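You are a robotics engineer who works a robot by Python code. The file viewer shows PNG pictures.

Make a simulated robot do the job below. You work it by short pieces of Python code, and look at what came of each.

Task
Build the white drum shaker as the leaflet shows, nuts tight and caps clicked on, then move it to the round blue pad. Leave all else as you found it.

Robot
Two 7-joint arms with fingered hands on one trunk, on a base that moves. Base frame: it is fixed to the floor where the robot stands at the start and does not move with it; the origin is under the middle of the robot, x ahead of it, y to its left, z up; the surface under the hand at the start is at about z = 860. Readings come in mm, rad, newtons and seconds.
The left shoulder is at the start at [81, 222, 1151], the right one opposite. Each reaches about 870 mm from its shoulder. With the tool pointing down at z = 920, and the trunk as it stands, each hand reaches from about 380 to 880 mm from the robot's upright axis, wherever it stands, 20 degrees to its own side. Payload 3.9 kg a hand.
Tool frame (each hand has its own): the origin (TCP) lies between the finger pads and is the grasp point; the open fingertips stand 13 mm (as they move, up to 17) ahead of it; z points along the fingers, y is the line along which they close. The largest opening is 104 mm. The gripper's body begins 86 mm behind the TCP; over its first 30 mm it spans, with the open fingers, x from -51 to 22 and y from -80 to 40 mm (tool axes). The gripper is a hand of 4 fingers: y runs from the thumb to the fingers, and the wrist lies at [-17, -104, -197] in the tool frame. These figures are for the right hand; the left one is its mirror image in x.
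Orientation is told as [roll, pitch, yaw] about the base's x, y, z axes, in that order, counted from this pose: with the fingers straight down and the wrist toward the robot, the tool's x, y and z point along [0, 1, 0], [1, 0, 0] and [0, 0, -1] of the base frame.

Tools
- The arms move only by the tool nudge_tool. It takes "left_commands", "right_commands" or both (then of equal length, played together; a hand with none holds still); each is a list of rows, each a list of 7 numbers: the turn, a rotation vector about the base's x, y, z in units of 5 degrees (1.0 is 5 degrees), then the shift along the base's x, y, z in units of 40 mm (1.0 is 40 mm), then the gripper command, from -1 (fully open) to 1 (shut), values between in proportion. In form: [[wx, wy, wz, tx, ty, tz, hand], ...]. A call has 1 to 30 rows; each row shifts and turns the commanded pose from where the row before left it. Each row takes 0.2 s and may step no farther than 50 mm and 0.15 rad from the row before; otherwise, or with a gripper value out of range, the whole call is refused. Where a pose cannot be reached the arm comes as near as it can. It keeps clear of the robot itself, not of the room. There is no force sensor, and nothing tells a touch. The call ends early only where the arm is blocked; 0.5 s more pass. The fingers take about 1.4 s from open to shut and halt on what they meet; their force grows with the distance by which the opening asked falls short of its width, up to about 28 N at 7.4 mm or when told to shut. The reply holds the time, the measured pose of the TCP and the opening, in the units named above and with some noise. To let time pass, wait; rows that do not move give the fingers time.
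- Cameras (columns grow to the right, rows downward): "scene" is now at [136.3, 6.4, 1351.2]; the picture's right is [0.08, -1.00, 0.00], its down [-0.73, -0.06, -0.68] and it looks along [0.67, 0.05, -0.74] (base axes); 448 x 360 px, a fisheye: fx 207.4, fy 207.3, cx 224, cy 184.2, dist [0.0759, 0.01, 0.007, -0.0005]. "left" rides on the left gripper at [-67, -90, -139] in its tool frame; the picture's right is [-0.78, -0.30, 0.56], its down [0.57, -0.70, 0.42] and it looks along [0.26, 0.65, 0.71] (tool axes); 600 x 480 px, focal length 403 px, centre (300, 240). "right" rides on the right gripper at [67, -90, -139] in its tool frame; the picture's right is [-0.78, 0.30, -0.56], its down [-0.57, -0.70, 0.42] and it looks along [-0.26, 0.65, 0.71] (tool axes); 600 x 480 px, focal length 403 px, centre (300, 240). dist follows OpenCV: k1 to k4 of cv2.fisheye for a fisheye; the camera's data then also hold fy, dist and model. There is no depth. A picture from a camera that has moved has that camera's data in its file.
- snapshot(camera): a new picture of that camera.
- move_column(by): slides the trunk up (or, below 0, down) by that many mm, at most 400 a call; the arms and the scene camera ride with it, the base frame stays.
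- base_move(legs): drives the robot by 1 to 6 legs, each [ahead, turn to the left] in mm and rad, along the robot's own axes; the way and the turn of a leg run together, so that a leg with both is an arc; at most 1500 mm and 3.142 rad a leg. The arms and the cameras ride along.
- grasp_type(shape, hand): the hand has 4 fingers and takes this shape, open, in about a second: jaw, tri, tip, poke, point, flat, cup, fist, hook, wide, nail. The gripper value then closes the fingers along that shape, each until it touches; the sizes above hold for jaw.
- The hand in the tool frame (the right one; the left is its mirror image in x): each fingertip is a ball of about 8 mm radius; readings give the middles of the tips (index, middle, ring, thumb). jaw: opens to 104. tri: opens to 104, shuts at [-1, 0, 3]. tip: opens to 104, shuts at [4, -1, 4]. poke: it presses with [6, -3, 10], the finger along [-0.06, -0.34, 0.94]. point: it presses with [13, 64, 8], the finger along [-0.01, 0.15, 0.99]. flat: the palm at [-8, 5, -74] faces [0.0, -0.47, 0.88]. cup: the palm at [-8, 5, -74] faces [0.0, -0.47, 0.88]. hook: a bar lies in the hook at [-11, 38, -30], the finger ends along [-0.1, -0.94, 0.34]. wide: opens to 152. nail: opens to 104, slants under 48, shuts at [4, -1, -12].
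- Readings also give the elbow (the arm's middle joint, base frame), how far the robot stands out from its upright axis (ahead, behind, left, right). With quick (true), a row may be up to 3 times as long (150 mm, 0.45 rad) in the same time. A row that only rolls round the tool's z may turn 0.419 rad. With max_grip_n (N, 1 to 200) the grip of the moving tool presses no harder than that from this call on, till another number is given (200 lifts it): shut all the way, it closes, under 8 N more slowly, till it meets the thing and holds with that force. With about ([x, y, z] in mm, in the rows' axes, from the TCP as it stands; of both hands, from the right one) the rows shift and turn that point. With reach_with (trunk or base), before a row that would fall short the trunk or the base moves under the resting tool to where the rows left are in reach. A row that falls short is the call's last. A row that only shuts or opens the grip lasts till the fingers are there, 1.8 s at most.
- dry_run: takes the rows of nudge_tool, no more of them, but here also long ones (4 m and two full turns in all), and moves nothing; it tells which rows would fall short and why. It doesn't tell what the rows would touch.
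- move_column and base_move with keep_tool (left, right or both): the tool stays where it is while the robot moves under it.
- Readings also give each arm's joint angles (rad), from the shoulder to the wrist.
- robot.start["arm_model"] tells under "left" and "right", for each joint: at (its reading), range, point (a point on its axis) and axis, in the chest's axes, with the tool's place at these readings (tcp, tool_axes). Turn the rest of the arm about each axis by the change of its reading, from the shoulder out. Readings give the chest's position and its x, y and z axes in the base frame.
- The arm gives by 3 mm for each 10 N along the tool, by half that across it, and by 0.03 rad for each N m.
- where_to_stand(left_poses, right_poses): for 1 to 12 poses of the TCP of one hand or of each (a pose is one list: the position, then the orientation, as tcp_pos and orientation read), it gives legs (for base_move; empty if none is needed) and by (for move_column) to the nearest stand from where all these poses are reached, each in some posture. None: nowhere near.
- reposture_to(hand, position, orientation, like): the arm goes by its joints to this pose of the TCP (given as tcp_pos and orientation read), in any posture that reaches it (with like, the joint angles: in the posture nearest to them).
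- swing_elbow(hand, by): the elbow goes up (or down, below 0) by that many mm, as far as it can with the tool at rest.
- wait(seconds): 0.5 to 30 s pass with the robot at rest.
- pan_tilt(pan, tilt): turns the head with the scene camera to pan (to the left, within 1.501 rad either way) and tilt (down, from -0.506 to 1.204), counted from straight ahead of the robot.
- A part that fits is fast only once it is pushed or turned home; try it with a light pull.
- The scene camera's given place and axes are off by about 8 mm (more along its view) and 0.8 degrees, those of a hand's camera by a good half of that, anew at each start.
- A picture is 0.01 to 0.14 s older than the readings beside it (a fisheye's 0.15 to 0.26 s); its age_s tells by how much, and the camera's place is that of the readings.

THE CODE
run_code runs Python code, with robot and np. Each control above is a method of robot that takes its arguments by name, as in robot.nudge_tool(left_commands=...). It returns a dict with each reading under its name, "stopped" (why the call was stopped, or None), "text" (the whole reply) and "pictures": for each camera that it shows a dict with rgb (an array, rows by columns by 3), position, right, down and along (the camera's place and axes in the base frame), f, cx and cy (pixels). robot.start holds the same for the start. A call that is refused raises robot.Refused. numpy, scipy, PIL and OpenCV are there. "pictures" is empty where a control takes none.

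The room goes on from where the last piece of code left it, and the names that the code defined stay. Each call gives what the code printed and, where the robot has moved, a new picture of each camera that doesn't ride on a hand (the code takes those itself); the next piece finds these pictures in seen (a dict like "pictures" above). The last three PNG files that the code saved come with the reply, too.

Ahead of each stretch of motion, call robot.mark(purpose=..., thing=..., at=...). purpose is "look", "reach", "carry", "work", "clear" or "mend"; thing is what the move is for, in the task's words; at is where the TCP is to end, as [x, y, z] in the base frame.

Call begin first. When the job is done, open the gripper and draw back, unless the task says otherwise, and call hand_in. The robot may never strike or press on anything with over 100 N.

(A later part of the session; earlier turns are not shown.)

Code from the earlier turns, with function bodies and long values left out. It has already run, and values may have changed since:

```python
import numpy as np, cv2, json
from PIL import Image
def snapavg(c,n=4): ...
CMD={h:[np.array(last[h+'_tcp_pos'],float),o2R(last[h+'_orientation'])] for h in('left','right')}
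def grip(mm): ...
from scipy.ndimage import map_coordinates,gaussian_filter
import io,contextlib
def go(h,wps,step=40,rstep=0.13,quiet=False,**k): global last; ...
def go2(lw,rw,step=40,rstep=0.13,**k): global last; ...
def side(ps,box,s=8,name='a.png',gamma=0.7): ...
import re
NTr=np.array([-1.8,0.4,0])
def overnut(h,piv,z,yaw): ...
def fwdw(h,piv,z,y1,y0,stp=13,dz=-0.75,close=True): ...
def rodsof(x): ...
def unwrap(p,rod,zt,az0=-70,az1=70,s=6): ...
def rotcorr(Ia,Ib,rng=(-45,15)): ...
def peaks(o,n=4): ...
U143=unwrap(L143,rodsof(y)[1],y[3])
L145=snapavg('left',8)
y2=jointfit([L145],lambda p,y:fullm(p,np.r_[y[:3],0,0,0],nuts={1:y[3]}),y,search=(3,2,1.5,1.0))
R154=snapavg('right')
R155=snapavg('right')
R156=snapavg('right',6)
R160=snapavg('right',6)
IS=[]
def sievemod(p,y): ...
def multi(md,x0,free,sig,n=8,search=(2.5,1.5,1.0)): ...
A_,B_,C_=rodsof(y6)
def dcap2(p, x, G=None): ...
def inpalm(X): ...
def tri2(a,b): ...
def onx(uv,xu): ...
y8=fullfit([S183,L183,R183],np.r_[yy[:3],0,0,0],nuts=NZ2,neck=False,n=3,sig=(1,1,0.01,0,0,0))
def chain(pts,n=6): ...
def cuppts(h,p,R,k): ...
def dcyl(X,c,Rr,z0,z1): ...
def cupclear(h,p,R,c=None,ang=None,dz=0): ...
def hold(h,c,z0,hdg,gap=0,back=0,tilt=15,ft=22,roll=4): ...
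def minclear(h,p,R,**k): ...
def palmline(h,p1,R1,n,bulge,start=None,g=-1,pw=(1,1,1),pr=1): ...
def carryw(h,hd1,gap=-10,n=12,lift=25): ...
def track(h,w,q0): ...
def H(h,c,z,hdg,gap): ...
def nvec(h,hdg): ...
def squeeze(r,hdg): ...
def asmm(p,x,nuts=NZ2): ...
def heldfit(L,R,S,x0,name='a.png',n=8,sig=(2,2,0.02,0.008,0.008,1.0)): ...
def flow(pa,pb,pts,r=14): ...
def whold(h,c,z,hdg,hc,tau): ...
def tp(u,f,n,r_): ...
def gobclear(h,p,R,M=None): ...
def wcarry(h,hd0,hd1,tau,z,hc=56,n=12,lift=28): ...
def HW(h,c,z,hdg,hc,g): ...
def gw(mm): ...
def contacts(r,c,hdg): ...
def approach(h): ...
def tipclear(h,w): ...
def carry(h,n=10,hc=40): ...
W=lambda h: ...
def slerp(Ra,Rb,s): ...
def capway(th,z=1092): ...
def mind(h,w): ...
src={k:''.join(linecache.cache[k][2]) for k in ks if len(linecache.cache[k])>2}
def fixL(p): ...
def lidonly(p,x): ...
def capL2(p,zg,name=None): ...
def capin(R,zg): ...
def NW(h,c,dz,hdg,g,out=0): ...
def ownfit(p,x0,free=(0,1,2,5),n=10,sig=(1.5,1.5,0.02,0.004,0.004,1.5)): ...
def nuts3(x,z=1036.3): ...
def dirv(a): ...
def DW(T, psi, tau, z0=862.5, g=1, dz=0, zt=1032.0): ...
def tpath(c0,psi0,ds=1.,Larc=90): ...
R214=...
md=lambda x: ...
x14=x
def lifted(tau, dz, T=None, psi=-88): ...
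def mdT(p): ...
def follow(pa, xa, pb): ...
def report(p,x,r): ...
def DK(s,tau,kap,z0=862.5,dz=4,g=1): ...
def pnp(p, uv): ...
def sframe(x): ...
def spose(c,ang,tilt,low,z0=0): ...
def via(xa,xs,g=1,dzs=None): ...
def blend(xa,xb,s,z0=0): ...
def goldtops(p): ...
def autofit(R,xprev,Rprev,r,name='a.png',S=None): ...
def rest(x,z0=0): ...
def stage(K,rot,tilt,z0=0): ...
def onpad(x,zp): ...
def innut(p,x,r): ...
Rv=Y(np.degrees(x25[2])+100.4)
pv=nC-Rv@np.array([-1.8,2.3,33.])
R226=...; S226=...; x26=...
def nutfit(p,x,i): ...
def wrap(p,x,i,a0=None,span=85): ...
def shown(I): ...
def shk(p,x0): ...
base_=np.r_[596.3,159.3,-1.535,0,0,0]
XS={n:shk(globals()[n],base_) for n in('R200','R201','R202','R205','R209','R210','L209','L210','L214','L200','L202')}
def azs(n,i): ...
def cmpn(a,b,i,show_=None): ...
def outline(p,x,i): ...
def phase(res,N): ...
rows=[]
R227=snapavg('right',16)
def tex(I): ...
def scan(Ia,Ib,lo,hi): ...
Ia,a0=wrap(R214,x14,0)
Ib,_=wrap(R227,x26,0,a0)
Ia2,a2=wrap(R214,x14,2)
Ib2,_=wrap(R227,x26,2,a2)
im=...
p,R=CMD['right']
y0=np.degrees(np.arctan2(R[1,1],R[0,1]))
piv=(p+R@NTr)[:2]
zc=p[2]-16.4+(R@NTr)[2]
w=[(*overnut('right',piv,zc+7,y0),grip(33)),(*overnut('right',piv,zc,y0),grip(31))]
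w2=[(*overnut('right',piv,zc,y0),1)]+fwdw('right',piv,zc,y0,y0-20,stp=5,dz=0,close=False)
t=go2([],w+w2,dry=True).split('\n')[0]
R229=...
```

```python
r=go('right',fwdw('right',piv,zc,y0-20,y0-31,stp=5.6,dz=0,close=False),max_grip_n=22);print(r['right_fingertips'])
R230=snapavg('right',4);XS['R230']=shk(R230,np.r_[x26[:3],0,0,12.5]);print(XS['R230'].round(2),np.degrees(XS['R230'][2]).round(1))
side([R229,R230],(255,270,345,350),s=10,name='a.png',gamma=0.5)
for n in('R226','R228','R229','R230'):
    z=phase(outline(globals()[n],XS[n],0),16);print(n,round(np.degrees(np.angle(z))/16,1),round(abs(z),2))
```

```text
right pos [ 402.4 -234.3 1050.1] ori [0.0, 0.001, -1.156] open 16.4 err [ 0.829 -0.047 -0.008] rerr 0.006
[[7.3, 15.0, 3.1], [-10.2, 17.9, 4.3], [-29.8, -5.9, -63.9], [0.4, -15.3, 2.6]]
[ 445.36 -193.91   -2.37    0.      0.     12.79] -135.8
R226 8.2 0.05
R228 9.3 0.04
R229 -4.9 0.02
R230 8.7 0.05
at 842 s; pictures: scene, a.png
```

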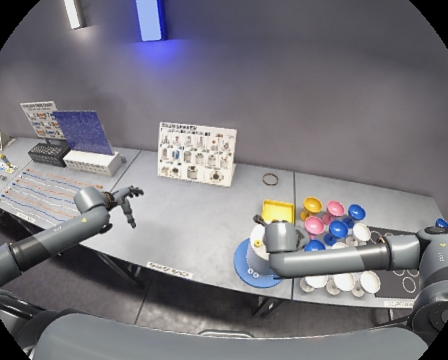

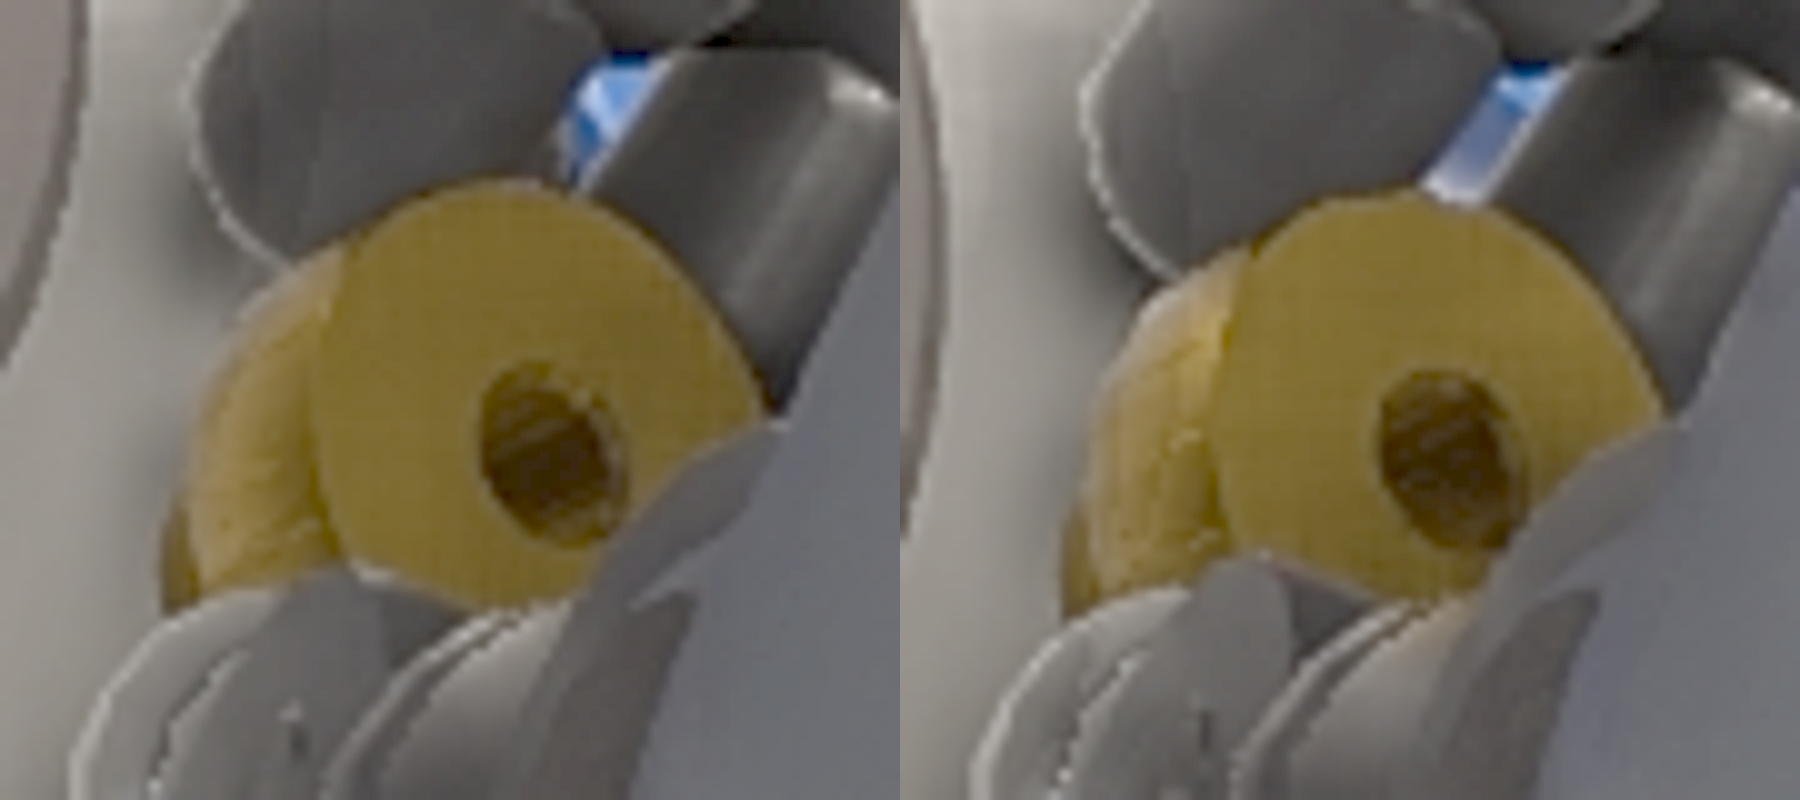

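```python
robot.mark(purpose='clear',thing='white drum shaker',at=pv.round().tolist())
yy_=y0-31
w=[(*overnut('right',piv,zc,yy_),grip(32)),(*overnut('right',piv,zc+6,yy_+2),grip(36)),(*overnut('right',piv,zc+12,yy_+14),grip(36)),(pv,Rv,grip(36))]
r=go('right',w,rstep=0.41,max_grip_n=22);print(r['right_fingertips'])
R231=snapavg('right',16);R231['dp']=np.zeros(6)
x31=multi(mdT(R231),x26,range(6),[1,1,.01,.004,.004,1],n=10,search=(5,2.5,1.2));report(R231,x31,r)
rows=[]
for i in range(3):
    Ia,a0=wrap(R227,x26,i);Ib,_=wrap(R231,x31,i,a0);print('CAB'[i],scan(Ia,Ib,300,770))
    if i==0:rows=[shown(Ia)[:,200:900],np.zeros((5,700)),shown(Ib)[:,200:900]]
z=phase(outline(R231,x31,0),16);print(np.degrees(np.angle(z))/16,abs(z))
Image.fromarray(np.vstack(rows).astype(np.uint8)).resize((1400,850),Image.BICUBIC).save('a.png')
side([R227,R231],(245,290,325,370),s=10,name='b.png',gamma=0.5)
```

```text
Traceback (most recent call last):
  File "code470", line 4, in <module>
    r=go('right',w,rstep=0.41,max_grip_n=22);print(r['right_fingertips'])
  File "code107", line 6, in go
    r=robot.nudge_tool(**{h+'_commands':rows[i:i+30]},**k);last=r
Refused: row 3 steps farther than a row can; nothing moved
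at 842 s; pictures: scene
```

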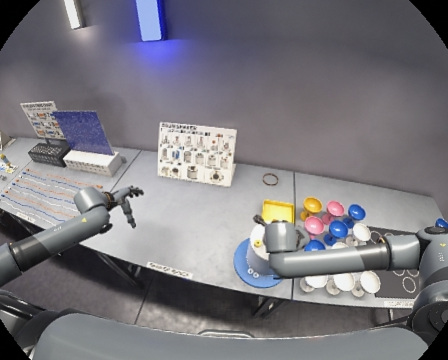

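```python
w=[(*overnut('right',piv,zc,yy_),grip(32)),(*overnut('right',piv,zc+5,yy_+2),grip(36)),(*overnut('right',piv,zc+9,yy_+9),grip(36)),(*overnut('right',piv,zc+12,yy_+16.5),grip(36)),(*overnut('right',piv,zc+14.5,yy_+24),grip(36)),(pv,Rv,grip(36))]
r=go('right',w,rstep=0.14,max_grip_n=22);print(r['right_fingertips'])
R231=snapavg('right',16);R231['dp']=np.zeros(6)
x31=multi(mdT(R231),x26,range(6),[1,1,.01,.004,.004,1],n=10,search=(5,2.5,1.2));report(R231,x31,r)
rows=[]
for i in range(3):
    Ia,a0=wrap(R227,x26,i);Ib,_=wrap(R231,x31,i,a0);print('CAB'[i],scan(Ia,Ib,300,770))
    if i==0:rows=[shown(Ia)[:,200:900],np.zeros((5,700)),shown(Ib)[:,200:900]]
z=phase(outline(R231,x31,0),16);print(np.degrees(np.angle(z))/16,abs(z))
Image.fromarray(np.vstack(rows).astype(np.uint8)).resize((1400,850),Image.BICUBIC).save('a.png')
side([R227,R231],(245,290,325,370),s=10,name='b.png',gamma=0.5)
```

```text
right pos [ 399.6 -233.4 1066.6] ori [0.004, -0.004, -0.621] open 35.4 err [-1.2    0.239  0.092] rerr 0.006
[[8.6, 25.7, 4.2], [-10.6, 25.9, 4.4], [-29.9, -6.8, -53.7], [-0.4, -27.6, 3.4]]
[(7297, [443.639, -192.99, -2.368, 0.0, -0.006, 13.083]), (7294, [443.624, -193.003, -2.368, 0.0, -0.006, 13.097]), (7294, [443.652, -193.025, -2.368, 0.0, -0.006, 13.079])]
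foot [ 443.6 -193. ] dz 13.1 ang -135.7 tilt 0.4 toward -86 low edge 12.6 high edge 13.6
 nut foot in tool [-1.8  1.6 34.4] axis in tool [-0.005  0.006 -1.   ] tips from it [[10.4, 24.1, -30.2], [-8.8, 24.3, -30.0], [1.4, -29.2, -31.0]]
 give [-1.7 -1.2  0.8] [-1.2  0.2  0.1] rot [-0.1 -0.2  0.1]
C [[(-3.6, 0.5), (-25.2, 0.27), (-53.7, 0.22), (54.3, 0.21)], [(-3.6, 0.54), (-25.2, 0.29), (-41.7, 0.21), (-19.5, 0.19)]]
A [[(0.0, 0.66), (-51.6, 0.23), (38.7, 0.18), (51.3, 0.18)], [(0.0, 0.64), (-52.2, 0.26), (51.9, 0.19), (49.8, 0.18)]]
B [[(0.6, 0.82), (31.8, 0.18), (16.5, 0.16), (-32.1, 0.14)], [(0.6, 0.84), (-53.1, 0.19), (-34.5, 0.16), (-49.8, 0.15)]]
3.00656753995888 0.06336719182137937
at 844 s; pictures: scene, a.png, b.png
```

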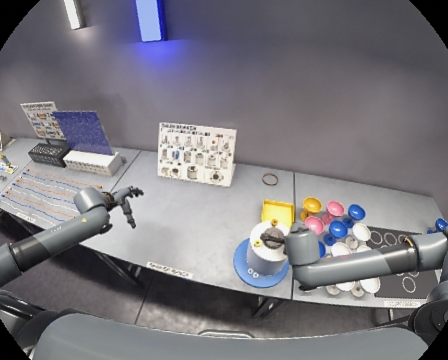

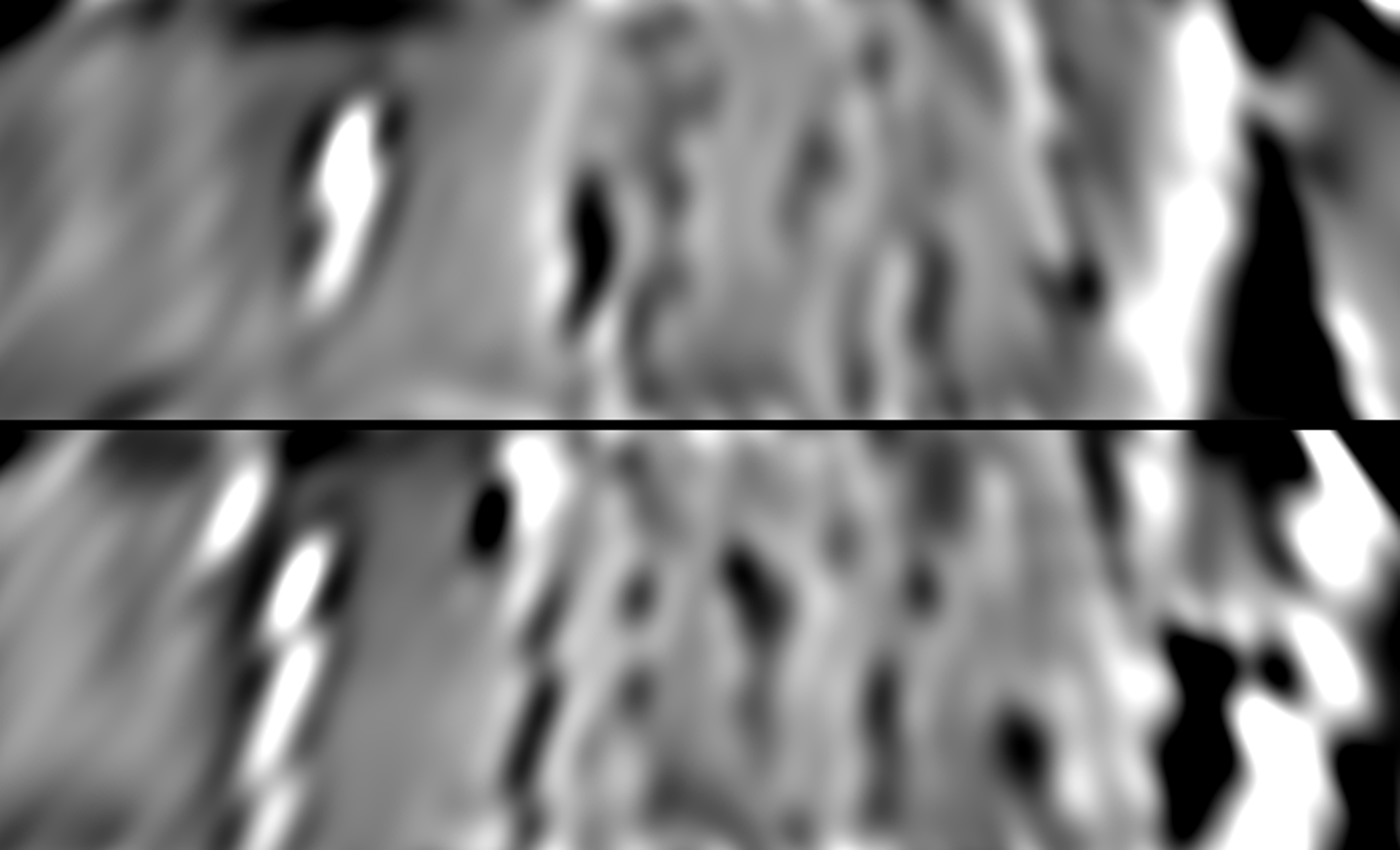

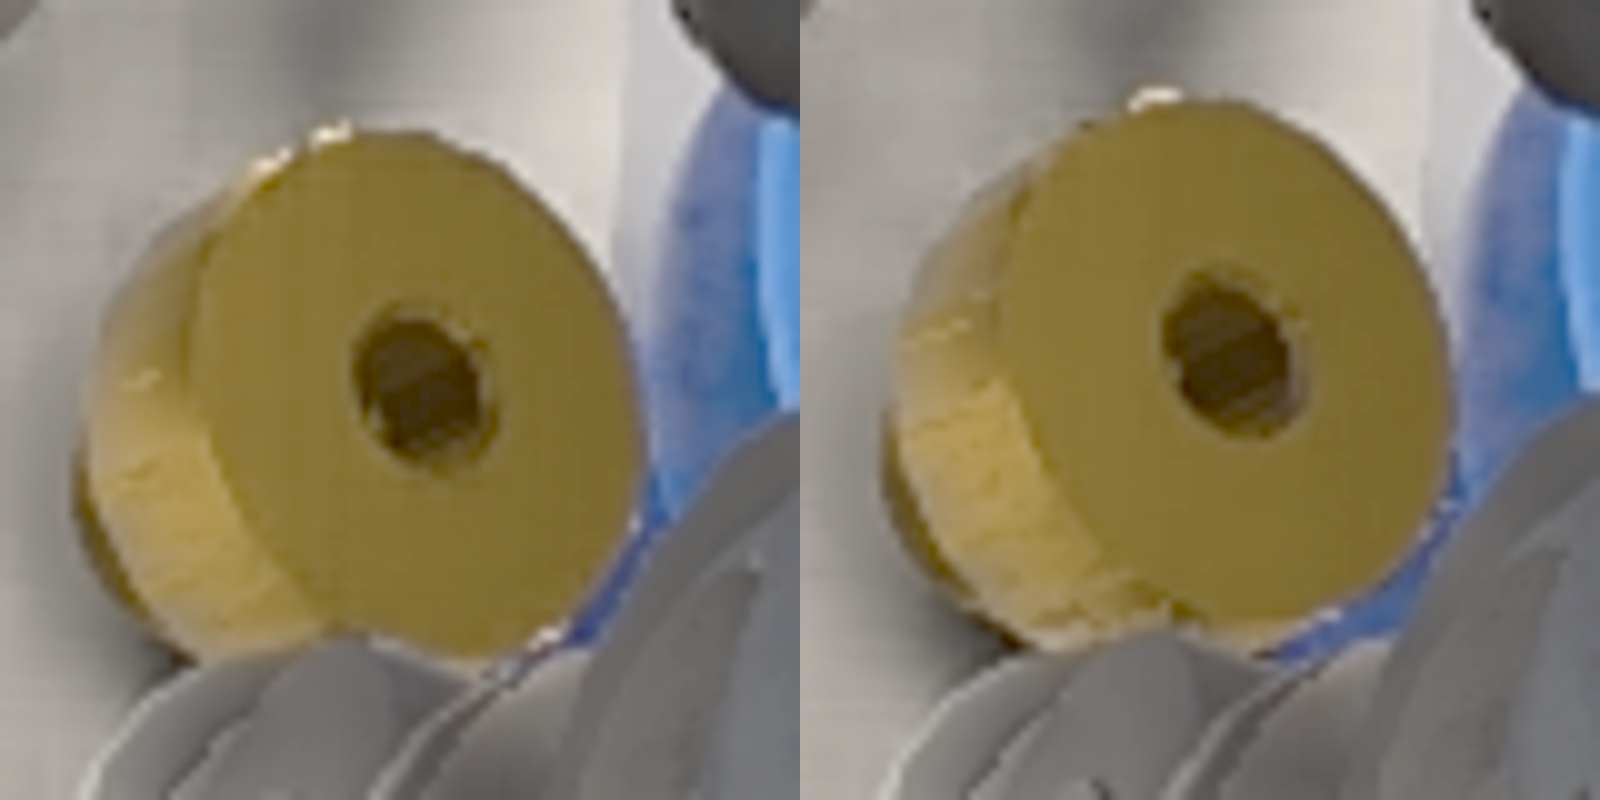

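```python
print(src['code345'][600:]);print(src['code346'][:900])
for i in range(329,337): print('-----',i);print(src.get('code%d'%i,'')[:420])
nm=['L148','L152','L153','L154','L159','L160']
for a in range(len(IS)-1): print(nm[a] if len(IS)==6 else a,peaks(rotcorr(IS[a],IS[a+1],(-100,30)),4))
im=[]
for I in IS: im+=[shown(I),np.zeros((4,I.shape[1]))]
Image.fromarray(np.vstack(im).astype(np.uint8)).save('a.png')
side([R154,R155,R156,R160,R229,R230],(250,255,350,365),s=3,name='b.png',gamma=0.55)
```

```text
save('a.png')
o=rotcorr(IS[-2],IS[-1],(-30,30));j=np.argsort(-o[:,1])[:8];print(o[j])
print([ (round(a,1),round(b,2)) for a,b in o[::10]])
print([n for n in globals() if n.lower().startswith('sv') or 'siev' in n.lower()])
print(inspect.getsource(discm));print(inspect.getsource(aligned));print(inspect.getsource(intool));print(inspect.getsource(facing));print(inspect.getsource(frameZ));print(inspect.getsource(camof));print(inspect.getsource(toolcam))
S161=snapavg('scene',6);uv=proj(cor(S161),P3(SV,865)[None])[0];print(uv);zoom(S161,[uv],r=60,s=7,name='a.png')
vis=[]
for n,p in list(globals().items()):
    if isinstance(p,dict) and 'rgb' in p and 'cam' in p and re.match(r'^[LR]\d+\w*$',n):
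        X=P3(SV,870);uv=proj(cor(p),X[None])[0];d=np.linalg.norm(np.array(p['position'])-X)
        if 30<uv[0]<570 and 30<uv[1]<450 and np.dot(X-p['position'],p['along'])>0: vis.append((round(d),n,uv.round()))
vis.sort(key=lambda t:t[0]);T=[]
for d,n,uv in vis[:18]:
    r_=int(403*45/d);a=np.array(Image.fromarray(globals()[n]['rgb']).crop((
----- 329
w=fwdw(h,pivC,1039.6,165,-45,stp=7.6,dz=0,close=False);print(len(w))
print(dry(h,w,rstep=0.42))
print(intool(h,P3(C_,1041.9)) if False else '')
t,Q=tcp_from(R148);print(t,Q.T@(P3(C_,1041.9)-t))
x=efit(lambda x:nutm(R148,x)+nutm(L148,x,stem=6),np.r_[C_,1041.9,0,0],[0,1,2],search=(3,2,1.2));print(x,Q.T@(x[:3]-t))
----- 330
robot.mark(purpose='work',thing='third thumb nut',at=P3(C_,1039.6).tolist())
r=snug(h,pivC,1039.6,165,65,N=18,close=True)
L149=snapavg('left');R149=snapavg('right')
nutview(L149,P3(C_,1035),'a.png');nutview(R149,P3(C_,1035),'b.png',r=90,s=5)
----- 331
r=snug(h,pivC,1039.6,65,35,N=18)
R150=snapavg('right');L150=snapavg('left')
side([R148,R149,R150],(255,275,345,365),s=6,name='a.png',gamma=0.6)
----- 332
r=snug(h,pivC,1039.6,35,0,N=18)
R151=snapavg('right');L151=snapavg('left')
side([R149,R150,R151],(255,275,345,365),s=6,name='a.png',gamma=0.6)
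----- 333
print(firstfail(dry(h,fwdw(h,pivC,1039.6,0,-34,stp=7.6,dz=0,close=False),rstep=0.42)))
r=snug(h,pivC,1039.6,0,-34,N=18)
R152=snapavg('right');L152=snapavg('left')
side([R150,R151,R152],(255,275,345,365),s=6,name='a.png',gamma=0.6);nutview(L152,P3(C_,1035),'b.png')
----- 334
w=[(*overnut(h,pivC,1039.6,-34),grip(33))]+backw(h,pivC,1039.6,-34,170,lift=11,gend=31)
w=w[:1]+[(*overnut(h,pivC,1050.6,-34),grip(36))]+w[1:]
print(dry(h,w+fwdw(h,pivC,1039.6,170,20,stp=14,dz=0,close=False),rstep=0.42))
----- 335
r=go(h,w,rstep=0.41,max_grip_n=18)
print(r['right_fingertips'],r['right_joint angles'])
L153=snapavg('left');R153=snapavg('right');t,Q=tcp_from(R153)
x=efit(lambda x:nutm(R153,x)+nutm(L153,x,stem=6),np.r_[C_,1041.5,0,0],[0,1,2],search=(3,2,1.2));print(x,t,Q.T@(x[:3]-t))
side([L148,L153],(500,340,590,430),s=9,name='a.png',gamma=0.8);side([R148,R153],(255,275,345,365),s=8,name='b.png',gamma=0.6)
----- 336
pivC=pivC+[-0.7,0.2]
r=snug(h,pivC,1039.6,170,135,N=18,close=True)
R154=snapavg('right');L154=snapavg('left')
side([R153,R154],(255,275,345,365),s=8,name='a.png',gamma=0.6);side([L153,L154],(500,340,590,430),s=9,name='b.png',gamma=0.8)
L148 [(np.float64(-93.6), np.float64(0.18)), (np.float64(21.8), np.float64(0.15)), (np.float64(-19.0), np.float64(0.15)), (np.float64(-58.6), np.float64(0.12))]
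L152 [(np.float64(-1.8), np.float64(0.42)), (np.float64(-25.0), np.float64(0.25)), (np.float64(-9.6), np.float64(0.17)), (np.float64(5.7), np.float64(0.14))]
L153 [(np.float64(-11.1), np.float64(0.28)), (np.float64(-1.3), np.float64(0.24)), (np.float64(-57.6), np.float64(0.21)), (np.float64(-49.6), np.float64(0.18))]
L154 [(np.float64(-2.8), np.float64(0.18)), (np.float64(-96.1), np.float64(0.18)), (np.float64(20.7), np.float64(0.18)), (np.float64(21.0), np.float64(0.18))]
L159 [(np.float64(0.2), np.float64(0.37)), (np.float64(-95.1), np.float64(0.21)), (np.float64(10.5), np.float64(0.17)), (np.float64(-69.1), np.float64(0.13))]
at 844 s; pictures: a.png, b.png
```

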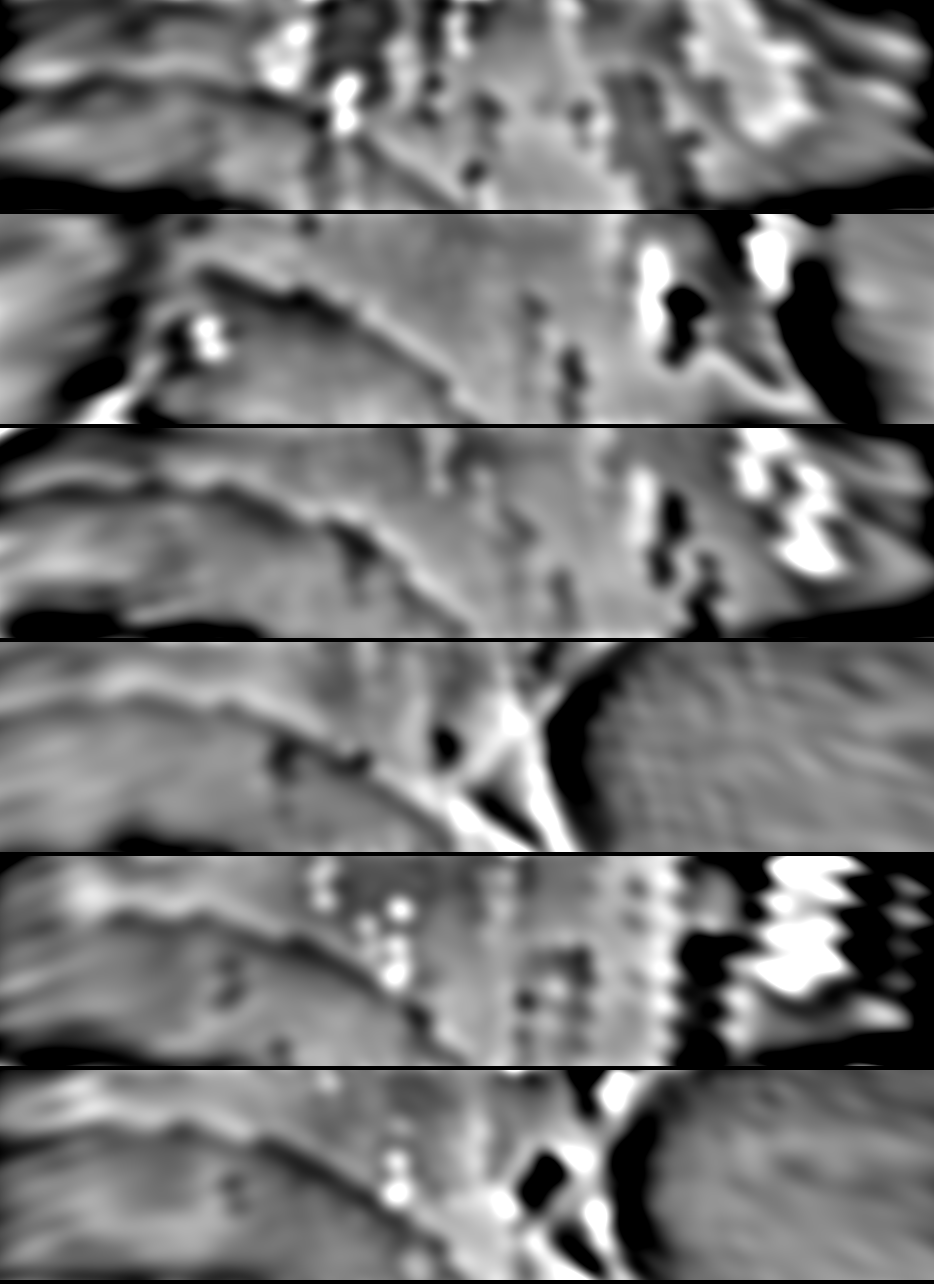

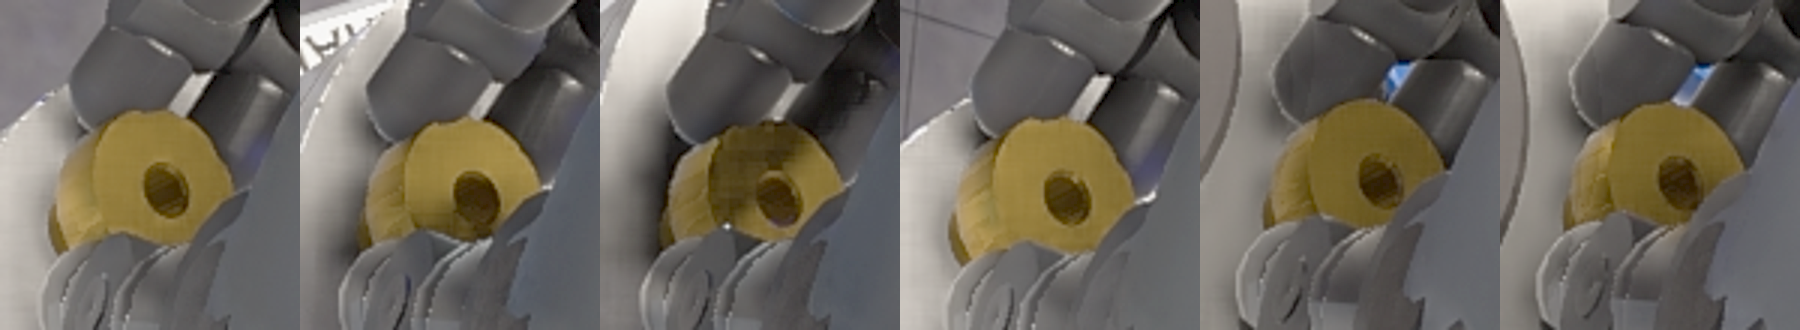

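```python
def tighten(amp,N=22,ys=2):
    p,R=CMD['right'];ya=y0+ys;yb=ya-amp
    robot.mark(purpose='work',thing='nut of the white drum shaker',at=(pv-[0,0,16.4]).round().tolist())
    w=[(*overnut('right',piv,zc+7,y0+ys/2),grip(33)),(*overnut('right',piv,zc,ya),grip(31)),(*overnut('right',piv,zc,ya),1)]+fwdw('right',piv,zc,ya,yb,stp=5.5,dz=0,close=False)
    t=go2([],w,dry=True).split('\n')[0]
    if not t.startswith('every'):print(t);return None
    r=go('right',w,max_grip_n=N);print(r['right_fingertips']);Rg=snapavg('right',4)
    robot.mark(purpose='clear',thing='white drum shaker',at=pv.round().tolist())
    w=[(*overnut('right',piv,zc,yb),grip(31)),(*overnut('right',piv,zc+4,yb+2),grip(34))]+[(*overnut('right',piv,zc+4+12.4*s**0.7,yb+2+(y0-yb-2)*s),grip(36)) for s in(.2,.4,.6,.8)]+[(pv,Rv,grip(36))]
    r=go('right',w,rstep=0.145,max_grip_n=N);return r,Rg
def compare(Ra,xa,r):
    Rb=snapavg('right',16);Rb['dp']=np.zeros(6)
    xb_=multi(mdT(Rb),xa,range(6),[1,1,.01,.004,.004,1],n=10,search=(5,2.5,1.2));report(Rb,xb_,r)
    for i in range(3):
        Ia,a0=wrap(Ra,xa,i);Ib,_=wrap(Rb,xb_,i,a0);print('CAB'[i],scan(Ia,Ib,300,770))
        if i==0:rows=[shown(Ia)[:,200:900],np.zeros((5,700)),shown(Ib)[:,200:900]]
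    z=phase(outline(Rb,xb_,0),16);print('phase',np.degrees(np.angle(z))/16,abs(z))
    Image.fromarray(np.vstack(rows).astype(np.uint8)).resize((1400,850),Image.BICUBIC).save('a.png');side([Ra,Rb],(245,290,325,370),s=10,name='b.png',gamma=0.5)
    return Rb,xb_
o=tighten(37)
if o: r,R232=o;R233,x33=compare(R231,x31,r)
```

```text
right pos [ 402.  -234.1 1050.6] ori [0.005, 0.001, -1.23] open 16.0 err [0.357 0.26  0.492] rerr 0.005
[[7.8, 13.9, 3.1], [-11.3, 16.4, 3.7], [-29.4, -5.1, -63.7], [-0.6, -16.0, 1.9]]
right pos [ 400.1 -233.7 1067.2] ori [0.003, 0.0, -0.618] open 36.3 err [-0.7   -0.061  0.692] rerr 0.004
[(7425, [445.117, -191.244, -2.371, -0.004, -0.007, 12.598]), (7418, [445.109, -191.268, -2.371, -0.004, -0.006, 12.593]), (7395, [445.078, -191.324, -2.371, -0.004, -0.006, 12.613])]
foot [ 445.1 -191.2] dz 12.6 ang -135.8 tilt 0.4 toward -120 low edge 12.0 high edge 13.2
 nut foot in tool [-1.8  1.6 35.1] axis in tool [-0.009  0.001 -1.   ] tips from it [[11.2, 23.1, -31.1], [-9.3, 24.8, -30.8], [1.8, -28.9, -32.3]]
 give [-0.9  0.6  0.8] [-0.7 -0.1  0.7] rot [-0.1  0.1  0.1]
C [[(-1.5, 0.64), (-52.8, 0.24), (14.7, 0.22), (-50.4, 0.21)], [(-1.2, 0.63), (-50.4, 0.27), (14.7, 0.26), (-23.4, 0.22)]]
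A [[(0.0, 0.74), (55.5, 0.18), (-50.7, 0.17), (-14.1, 0.15)], [(0.0, 0.7), (-49.8, 0.21), (54.9, 0.2), (-29.7, 0.17)]]
B [[(0.3, 0.91), (16.5, 0.18), (-15.3, 0.14), (-31.2, 0.13)], [(0.0, 0.9), (37.8, 0.13), (-50.1, 0.13), (39.6, 0.13)]]
phase 1.0096494190477863 0.09678463310027383
at 851 s; pictures: scene, a.png, b.png
```

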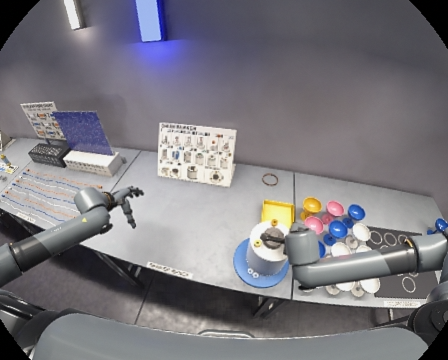

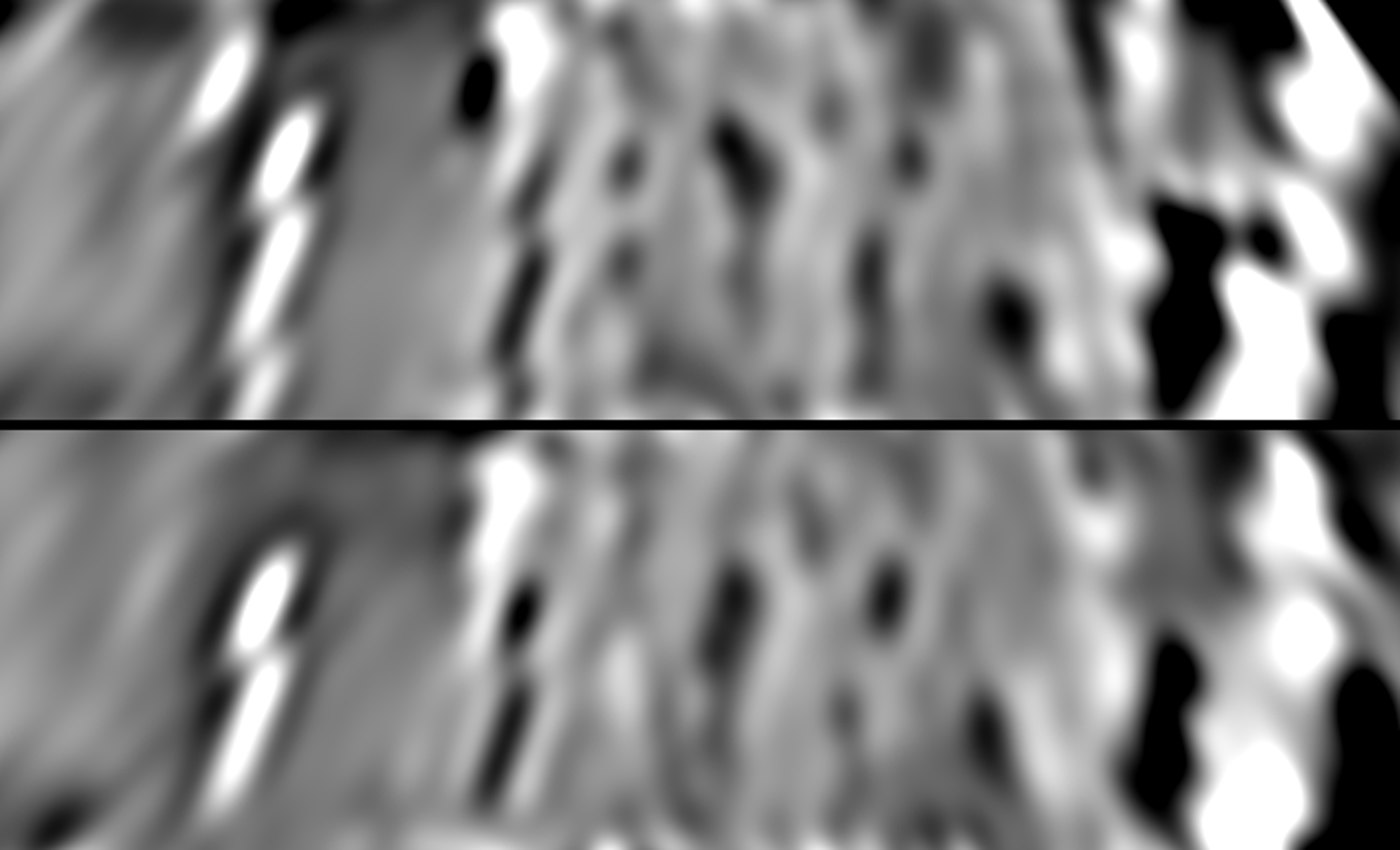

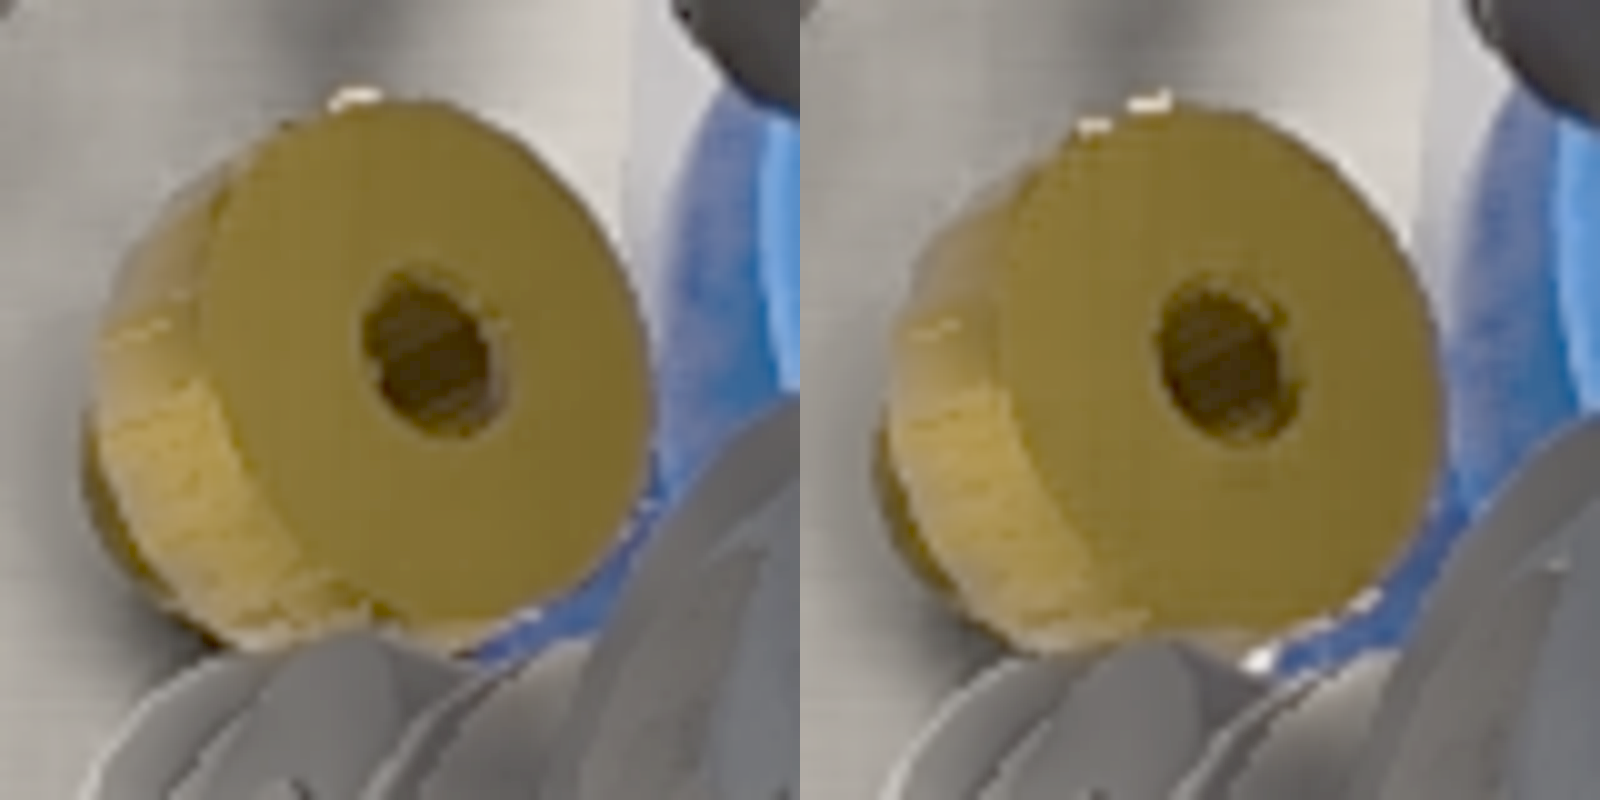

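```python
for k,v in src.items():
    i=int(k[4:])
    if 270<i<329 and ('snug(' in v or 'stroke(' in v or 'fwdw(' in v or 'screw(' in v):
        L_=[l for l in v.split('\n') if re.search(r'snug\(|stroke\(|fwdw\(|screw\(|mark\(|rotcorr',l)];print('--',i,' | '.join(l.strip()[:170] for l in L_)[:520])
print(A_,B_,C_,y8)
```

```text
-- 287 f=firstfail(dry('right',screw('right',pivB,deg+8,-0.6,n=30)));print(deg,f) | w=screw('right',pivB,deg,-0.6,n=29);p,R=w[-1][:2];w.append((p,R,grip(36))) | robot.mark(purpose='work',thing='brass thumb nut',at=[float(v) for v in p])
-- 295 for ye in (-60,-52,-44):print(ye,firstfail(dry('right',fwdw('right',pivB,1042.4,203.1,ye,stp=(203.1-ye)/28+1e-6),rstep=0.42)))
-- 302 def snug(h,piv,z,y1,y0,N=20,close=False): | w=fwdw(h,piv,z,y1,y0,stp=7.6,dz=0,close=close) | r=snug('right',pivB,1039.6,168,108,close=True)
-- 303 r=snug('right',pivB,1039.6,yy,y0);yy=y0
-- 306 r=snug('right',pivB,1039.6,3,-22) | print(safeshift(L140,L142,(285,55,335,115)),peaks(rotcorr(U[2],U[3])))
-- 308 r=snug('right',pivB,1039.6,28,-22,N=26,close=True) | print(peaks(rotcorr(U143,unwrap(L145,rodsof(y2)[1],y2[3]),(-60,10))))
[574.994 125.302] [517.09 215.74] [467.72  120.375] [519.71  153.688  -0.476   0.      0.      0.   ]
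at 851 s; pictures: none, as the robot has not moved
```

```python
for k,v in src.items():
    i=int(k[4:])
    if 235<i<=312 and ('robot.mark' in v or 'go(' in v or 'go2(' in v or 'stroke(' in v or 'snug(' in v):
        L_=[l for l in v.split('\n') if re.search(r'snug\(|stroke\(|screw\(|thing=|go\(',l) and not l.startswith('def')];print(i,' | '.join(re.sub(r'robot.mark\(purpose=|,at=.*|;print.*','',l.strip())[:100] for l in L_)[:210])
NN=nuts3(x33,1020);print(NN.round(1))
for i in(1,2):
    a=np.degrees(x33[2])+120*i
    for flip_ in(0,180):
        ya=(a+90+flip_+180)%360-180
        for sgn in(1,):
            w=[(*overnut('right',NN[i,:2],zc+40,ya+12),grip(33)),(*overnut('right',NN[i,:2],zc,ya+12),grip(33)),(*overnut('right',NN[i,:2],zc,ya-20),1)]
            print('CAB'[i],'yaw',round(ya),'right:',go2([],w,dry=True,step=80,rstep=0.3).split('\n')[0][:150])
```

```text
236 r=go('right',fwdw('right',pivA,1045.0,205,20,stp=9.5,dz=-0.4),rstep=0.41,max_grip_n=25)
237 r=go('right',fwdw('right',pivA,1044.6,20,-68,stp=9,dz=-0.2,close=False)+relw('right',pivA,1044.4,-68
238 r=go('right',backw('right',pivA,1044.4,-68,205,stp=17),rstep=0.41,max_grip_n=28) | r=go('right',fwdw('right',pivA,1044.4,205,20,stp=9.5,dz=-0.4),rstep=0.41,max_grip_n=28)
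239 r=go('right',fwdw('right',pivA,1044.0,20,-68,stp=9,dz=-0.4,close=False),rstep=0.41,max_grip_n=28)
240 r=go('right',relw('right',pivA,1043.6,-68,lift=8.8),rstep=0.41,max_grip_n=28)
241 r=go('right',backw('right',pivA,1042.6,-68,45,stp=17,lift=9.8),rstep=0.41,max_grip_n=200) | r=go('right',fwdw('right',pivA,1042.6,45,-68,stp=8,dz=-0.3),rstep=0.41,max_grip_n=200) | r=go('right',relw('right',piv
242 r=go('right',backw('right',pivA,1042.4,-68,0,stp=17,lift=10.0,gend=27),rstep=0.41,max_grip_n=200) | r=go('right',fwdw('right',pivA,1042.4,0,-68,stp=7,dz=-0.6),rstep=0.41,max_grip_n=200) | r=go('right',relw('rig
248 'mend',thing='dropped brass thumb nut'
250 'reach',thing='brass thumb nuts'
251 
253 'carry',thing='brass thumb nut'
256 r=go('right',[(p_,R_,1,3)],max_grip_n=10)
258 r=go('right',[(p0+[0,0.3,-6],Rq,1,1.5)],max_grip_n=10) | r=go('right',[(p0+[0,0.3,-12.0],Rq,1,1.5)],max_grip_n=10)
260 w=screw('right',pivC,250,-1.2,n=30);p,R=w[-1][:2] | 'work',thing='brass thumb nut' | r=go('right',w,rstep=0.149,max_grip_n=13) | r=go('right',[(p,R,grip(36)),(*overnut('right',pivC,1054.5,-50),grip(36))],max_gr
262 r=go(h,pre+backw(h,piv,z,y0,y1),rstep=0.41,max_grip_n=N,quiet=True) | return go(h,w,rstep=0.41,max_grip_n=N) | r=stroke('right',pivC,1044.9,-50,240,-48,look=lk)
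263 r=go(h,w,rstep=0.41,max_grip_n=N);return yend | return go(h,pre+backw(h,piv,z,y0,y1,**k),rstep=0.41,max_grip_n=N,quiet=True)
265 r=go('right',[(p,R,grip(36)),(p+[0,0,8],R,grip(36))]+backw('right',pivC,1043.0,-36.5,240),rstep=0.41
270 
271 'mend',thing='dropped brass thumb nut'
274 r=go('right',[(pn-25*Rn[:,2],Rn,grip(42),16),(pn-2*Rn[:,2],Rn,grip(38),8)],max_grip_n=10)
275 r=go('right',[(pn-0.5*Rn[:,2],Rn,grip(30)),(pn-0.5*Rn[:,2],Rn,1)],max_grip_n=10)
277 r=go('right',[(p2,R,grip(30)),(p2,R,1)],max_grip_n=10)
279 r=go('right',[(p,R,1)]*4,max_grip_n=11)
280 r=go('left',[(p,R,grip(18)),(p-8*R[:,2],R,grip(20),4),(p-30*R[:,2],R,grip(30),11)],max_grip_n=11)
282 'carry',thing='brass thumb nut'
284 r=go('right',[(p_,R_,1,4)],max_grip_n=11)
286 r=go('right',[(p0+[0.4,0.1,-7],Rq,1,1.5)],max_grip_n=11) | r=go('right',[(p0+[0.4,0.1,-13.2],Rq,1,1.5)],max_grip_n=11)
287 f=firstfail(dry('right',screw('right',pivB,deg+8,-0.6,n=30))) | w=screw('right',pivB,deg,-0.6,n=29);p,R=w[-1][:2];w.append((p,R,grip(36))) | 'work',thing='brass thumb nut' | r=go('right',w,rstep=0.149,max_grip_
288 'reach',thing='drum (to hold it)'
289 
290 r=go('left',lw,rstep=0.13,max_grip_n=8)
291 'work',thing='drum (hold it still)' | r=go('left',[(ph,Rh,-1,5),(ph,Rh,1)]+[(ph,Rh,1)]*3,max_grip_n=8)
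292 'mend',thing='drum' | r=go('left',[(CMD['left'][0],CMD['left'][1],-1)],max_grip_n=8)
294 'work',thing='brass thumb nut' | r=go('right',w[:2],rstep=0.14,max_grip_n=13) | r=go('right',w[2:],rstep=0.41,max_grip_n=13)
299 'mend',thing='brass thumb nut' | r=go('right',[(p+[0,0,6],R,1,3),(p+[0,0,6],R,grip(34))],max_grip_n=13)
300 'work',thing='brass thumb nut' | r=go('right',w,rstep=0.41,max_grip_n=20)
302 r=go(h,w,rstep=0.41,max_grip_n=N) | r=snug('right',pivB,1039.6,168,108,close=True)
303 r=snug('right',pivB,1039.6,yy,y0);yy=y0
306 r=snug('right',pivB,1039.6,3,-22)
307 r=go('right',[(p,R,grip(30)),(p+[0,0,10],R,grip(34))],max_grip_n=20)
308 r=go('right',backw('right',pivB,1039.6,-22,28,lift=10,gopen=34,gend=29),rstep=0.41,max_grip_n=26) | r=snug('right',pivB,1039.6,28,-22,N=26,close=True) | r=go('right',[(p,R,grip(30)),(*pRel,grip(34))],max_grip_n
[[ 400.  -235.5 1032.1]
 [ 504.2 -209.2 1032.7]
 [ 429.3 -132.2 1032.9]]
A yaw 74 right: every row is in reach
A yaw -106 right: every row is in reach
B yaw -166 right: right hand would fall short: row 4, 5, 6, 7, 8, 9, 10 (row 4: joint 6, 7 at its end (1 is at the shoulder); short by 8.0 mm and 0.14 rad; another post
B yaw 14 right: every row is in reach
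at 851 s; pictures: scene
```

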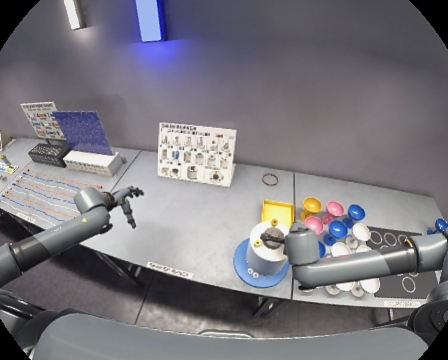

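```python
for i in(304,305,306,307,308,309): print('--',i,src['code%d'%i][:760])
U145=unwrap(L145,rodsof(y2)[1],y2[3]);print(peaks(rotcorr(U143,U145,(-60,10))))
Image.fromarray(np.vstack([shown(U143),np.zeros((5,U143.shape[1])),shown(U145)]).astype(np.uint8)).save('a.png')
```

```text
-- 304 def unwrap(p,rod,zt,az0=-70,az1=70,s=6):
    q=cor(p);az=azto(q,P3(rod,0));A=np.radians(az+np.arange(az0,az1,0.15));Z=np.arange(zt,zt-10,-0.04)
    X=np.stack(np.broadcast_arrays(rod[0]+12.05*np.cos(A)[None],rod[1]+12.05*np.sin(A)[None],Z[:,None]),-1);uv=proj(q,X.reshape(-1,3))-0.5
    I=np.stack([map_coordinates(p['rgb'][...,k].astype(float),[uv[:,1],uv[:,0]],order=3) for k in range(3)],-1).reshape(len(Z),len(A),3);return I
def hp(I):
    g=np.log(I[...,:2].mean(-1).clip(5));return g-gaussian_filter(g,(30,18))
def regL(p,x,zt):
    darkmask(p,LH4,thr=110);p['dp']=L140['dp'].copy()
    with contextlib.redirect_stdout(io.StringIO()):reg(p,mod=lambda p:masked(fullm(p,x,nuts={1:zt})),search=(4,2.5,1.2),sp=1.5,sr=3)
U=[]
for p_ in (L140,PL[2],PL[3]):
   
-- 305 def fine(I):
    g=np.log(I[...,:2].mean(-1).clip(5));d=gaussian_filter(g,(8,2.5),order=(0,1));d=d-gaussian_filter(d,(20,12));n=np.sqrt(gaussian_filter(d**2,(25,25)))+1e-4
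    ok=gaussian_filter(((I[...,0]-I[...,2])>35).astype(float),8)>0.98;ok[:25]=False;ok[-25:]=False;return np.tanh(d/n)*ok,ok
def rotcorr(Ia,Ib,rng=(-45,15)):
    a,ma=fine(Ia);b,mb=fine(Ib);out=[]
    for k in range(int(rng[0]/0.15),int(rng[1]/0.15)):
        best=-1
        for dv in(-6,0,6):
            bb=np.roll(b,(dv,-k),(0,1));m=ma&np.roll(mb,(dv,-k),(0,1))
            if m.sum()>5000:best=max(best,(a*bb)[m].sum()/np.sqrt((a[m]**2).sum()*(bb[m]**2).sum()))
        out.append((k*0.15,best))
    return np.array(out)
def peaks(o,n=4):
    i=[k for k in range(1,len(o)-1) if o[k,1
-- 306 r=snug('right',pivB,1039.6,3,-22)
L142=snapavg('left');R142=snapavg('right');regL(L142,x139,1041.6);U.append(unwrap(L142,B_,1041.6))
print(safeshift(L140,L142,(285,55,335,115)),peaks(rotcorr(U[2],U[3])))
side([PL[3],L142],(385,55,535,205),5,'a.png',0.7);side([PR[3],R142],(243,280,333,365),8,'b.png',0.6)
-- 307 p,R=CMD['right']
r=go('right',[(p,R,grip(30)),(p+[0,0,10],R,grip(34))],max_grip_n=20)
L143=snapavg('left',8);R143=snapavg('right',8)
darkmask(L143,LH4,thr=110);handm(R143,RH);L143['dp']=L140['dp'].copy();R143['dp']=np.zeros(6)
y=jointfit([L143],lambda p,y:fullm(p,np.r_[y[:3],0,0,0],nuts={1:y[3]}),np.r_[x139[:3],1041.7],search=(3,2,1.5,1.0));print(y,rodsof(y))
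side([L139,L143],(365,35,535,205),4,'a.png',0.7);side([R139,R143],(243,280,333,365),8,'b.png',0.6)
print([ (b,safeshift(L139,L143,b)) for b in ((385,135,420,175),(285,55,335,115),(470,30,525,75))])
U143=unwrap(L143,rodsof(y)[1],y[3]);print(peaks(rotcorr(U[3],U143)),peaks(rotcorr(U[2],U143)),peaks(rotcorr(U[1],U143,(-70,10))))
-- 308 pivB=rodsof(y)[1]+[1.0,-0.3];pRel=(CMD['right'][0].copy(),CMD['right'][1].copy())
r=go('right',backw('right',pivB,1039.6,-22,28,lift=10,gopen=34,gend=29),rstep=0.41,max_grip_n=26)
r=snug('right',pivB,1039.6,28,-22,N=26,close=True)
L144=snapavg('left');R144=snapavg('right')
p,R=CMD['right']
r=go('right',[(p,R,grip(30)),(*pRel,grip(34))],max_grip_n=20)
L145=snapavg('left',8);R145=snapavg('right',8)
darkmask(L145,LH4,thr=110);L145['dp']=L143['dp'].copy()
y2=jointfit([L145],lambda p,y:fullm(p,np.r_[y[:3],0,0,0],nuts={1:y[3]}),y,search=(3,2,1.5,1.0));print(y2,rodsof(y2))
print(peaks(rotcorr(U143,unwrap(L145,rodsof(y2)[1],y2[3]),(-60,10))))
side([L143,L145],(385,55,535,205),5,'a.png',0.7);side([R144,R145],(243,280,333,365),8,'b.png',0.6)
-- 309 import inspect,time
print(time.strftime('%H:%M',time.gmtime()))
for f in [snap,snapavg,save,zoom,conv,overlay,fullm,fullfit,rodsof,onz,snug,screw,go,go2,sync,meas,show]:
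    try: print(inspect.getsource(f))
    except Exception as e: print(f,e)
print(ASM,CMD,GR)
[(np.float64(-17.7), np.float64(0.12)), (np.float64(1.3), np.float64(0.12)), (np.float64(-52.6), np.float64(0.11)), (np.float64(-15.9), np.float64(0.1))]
at 851 s; pictures: a.png
```

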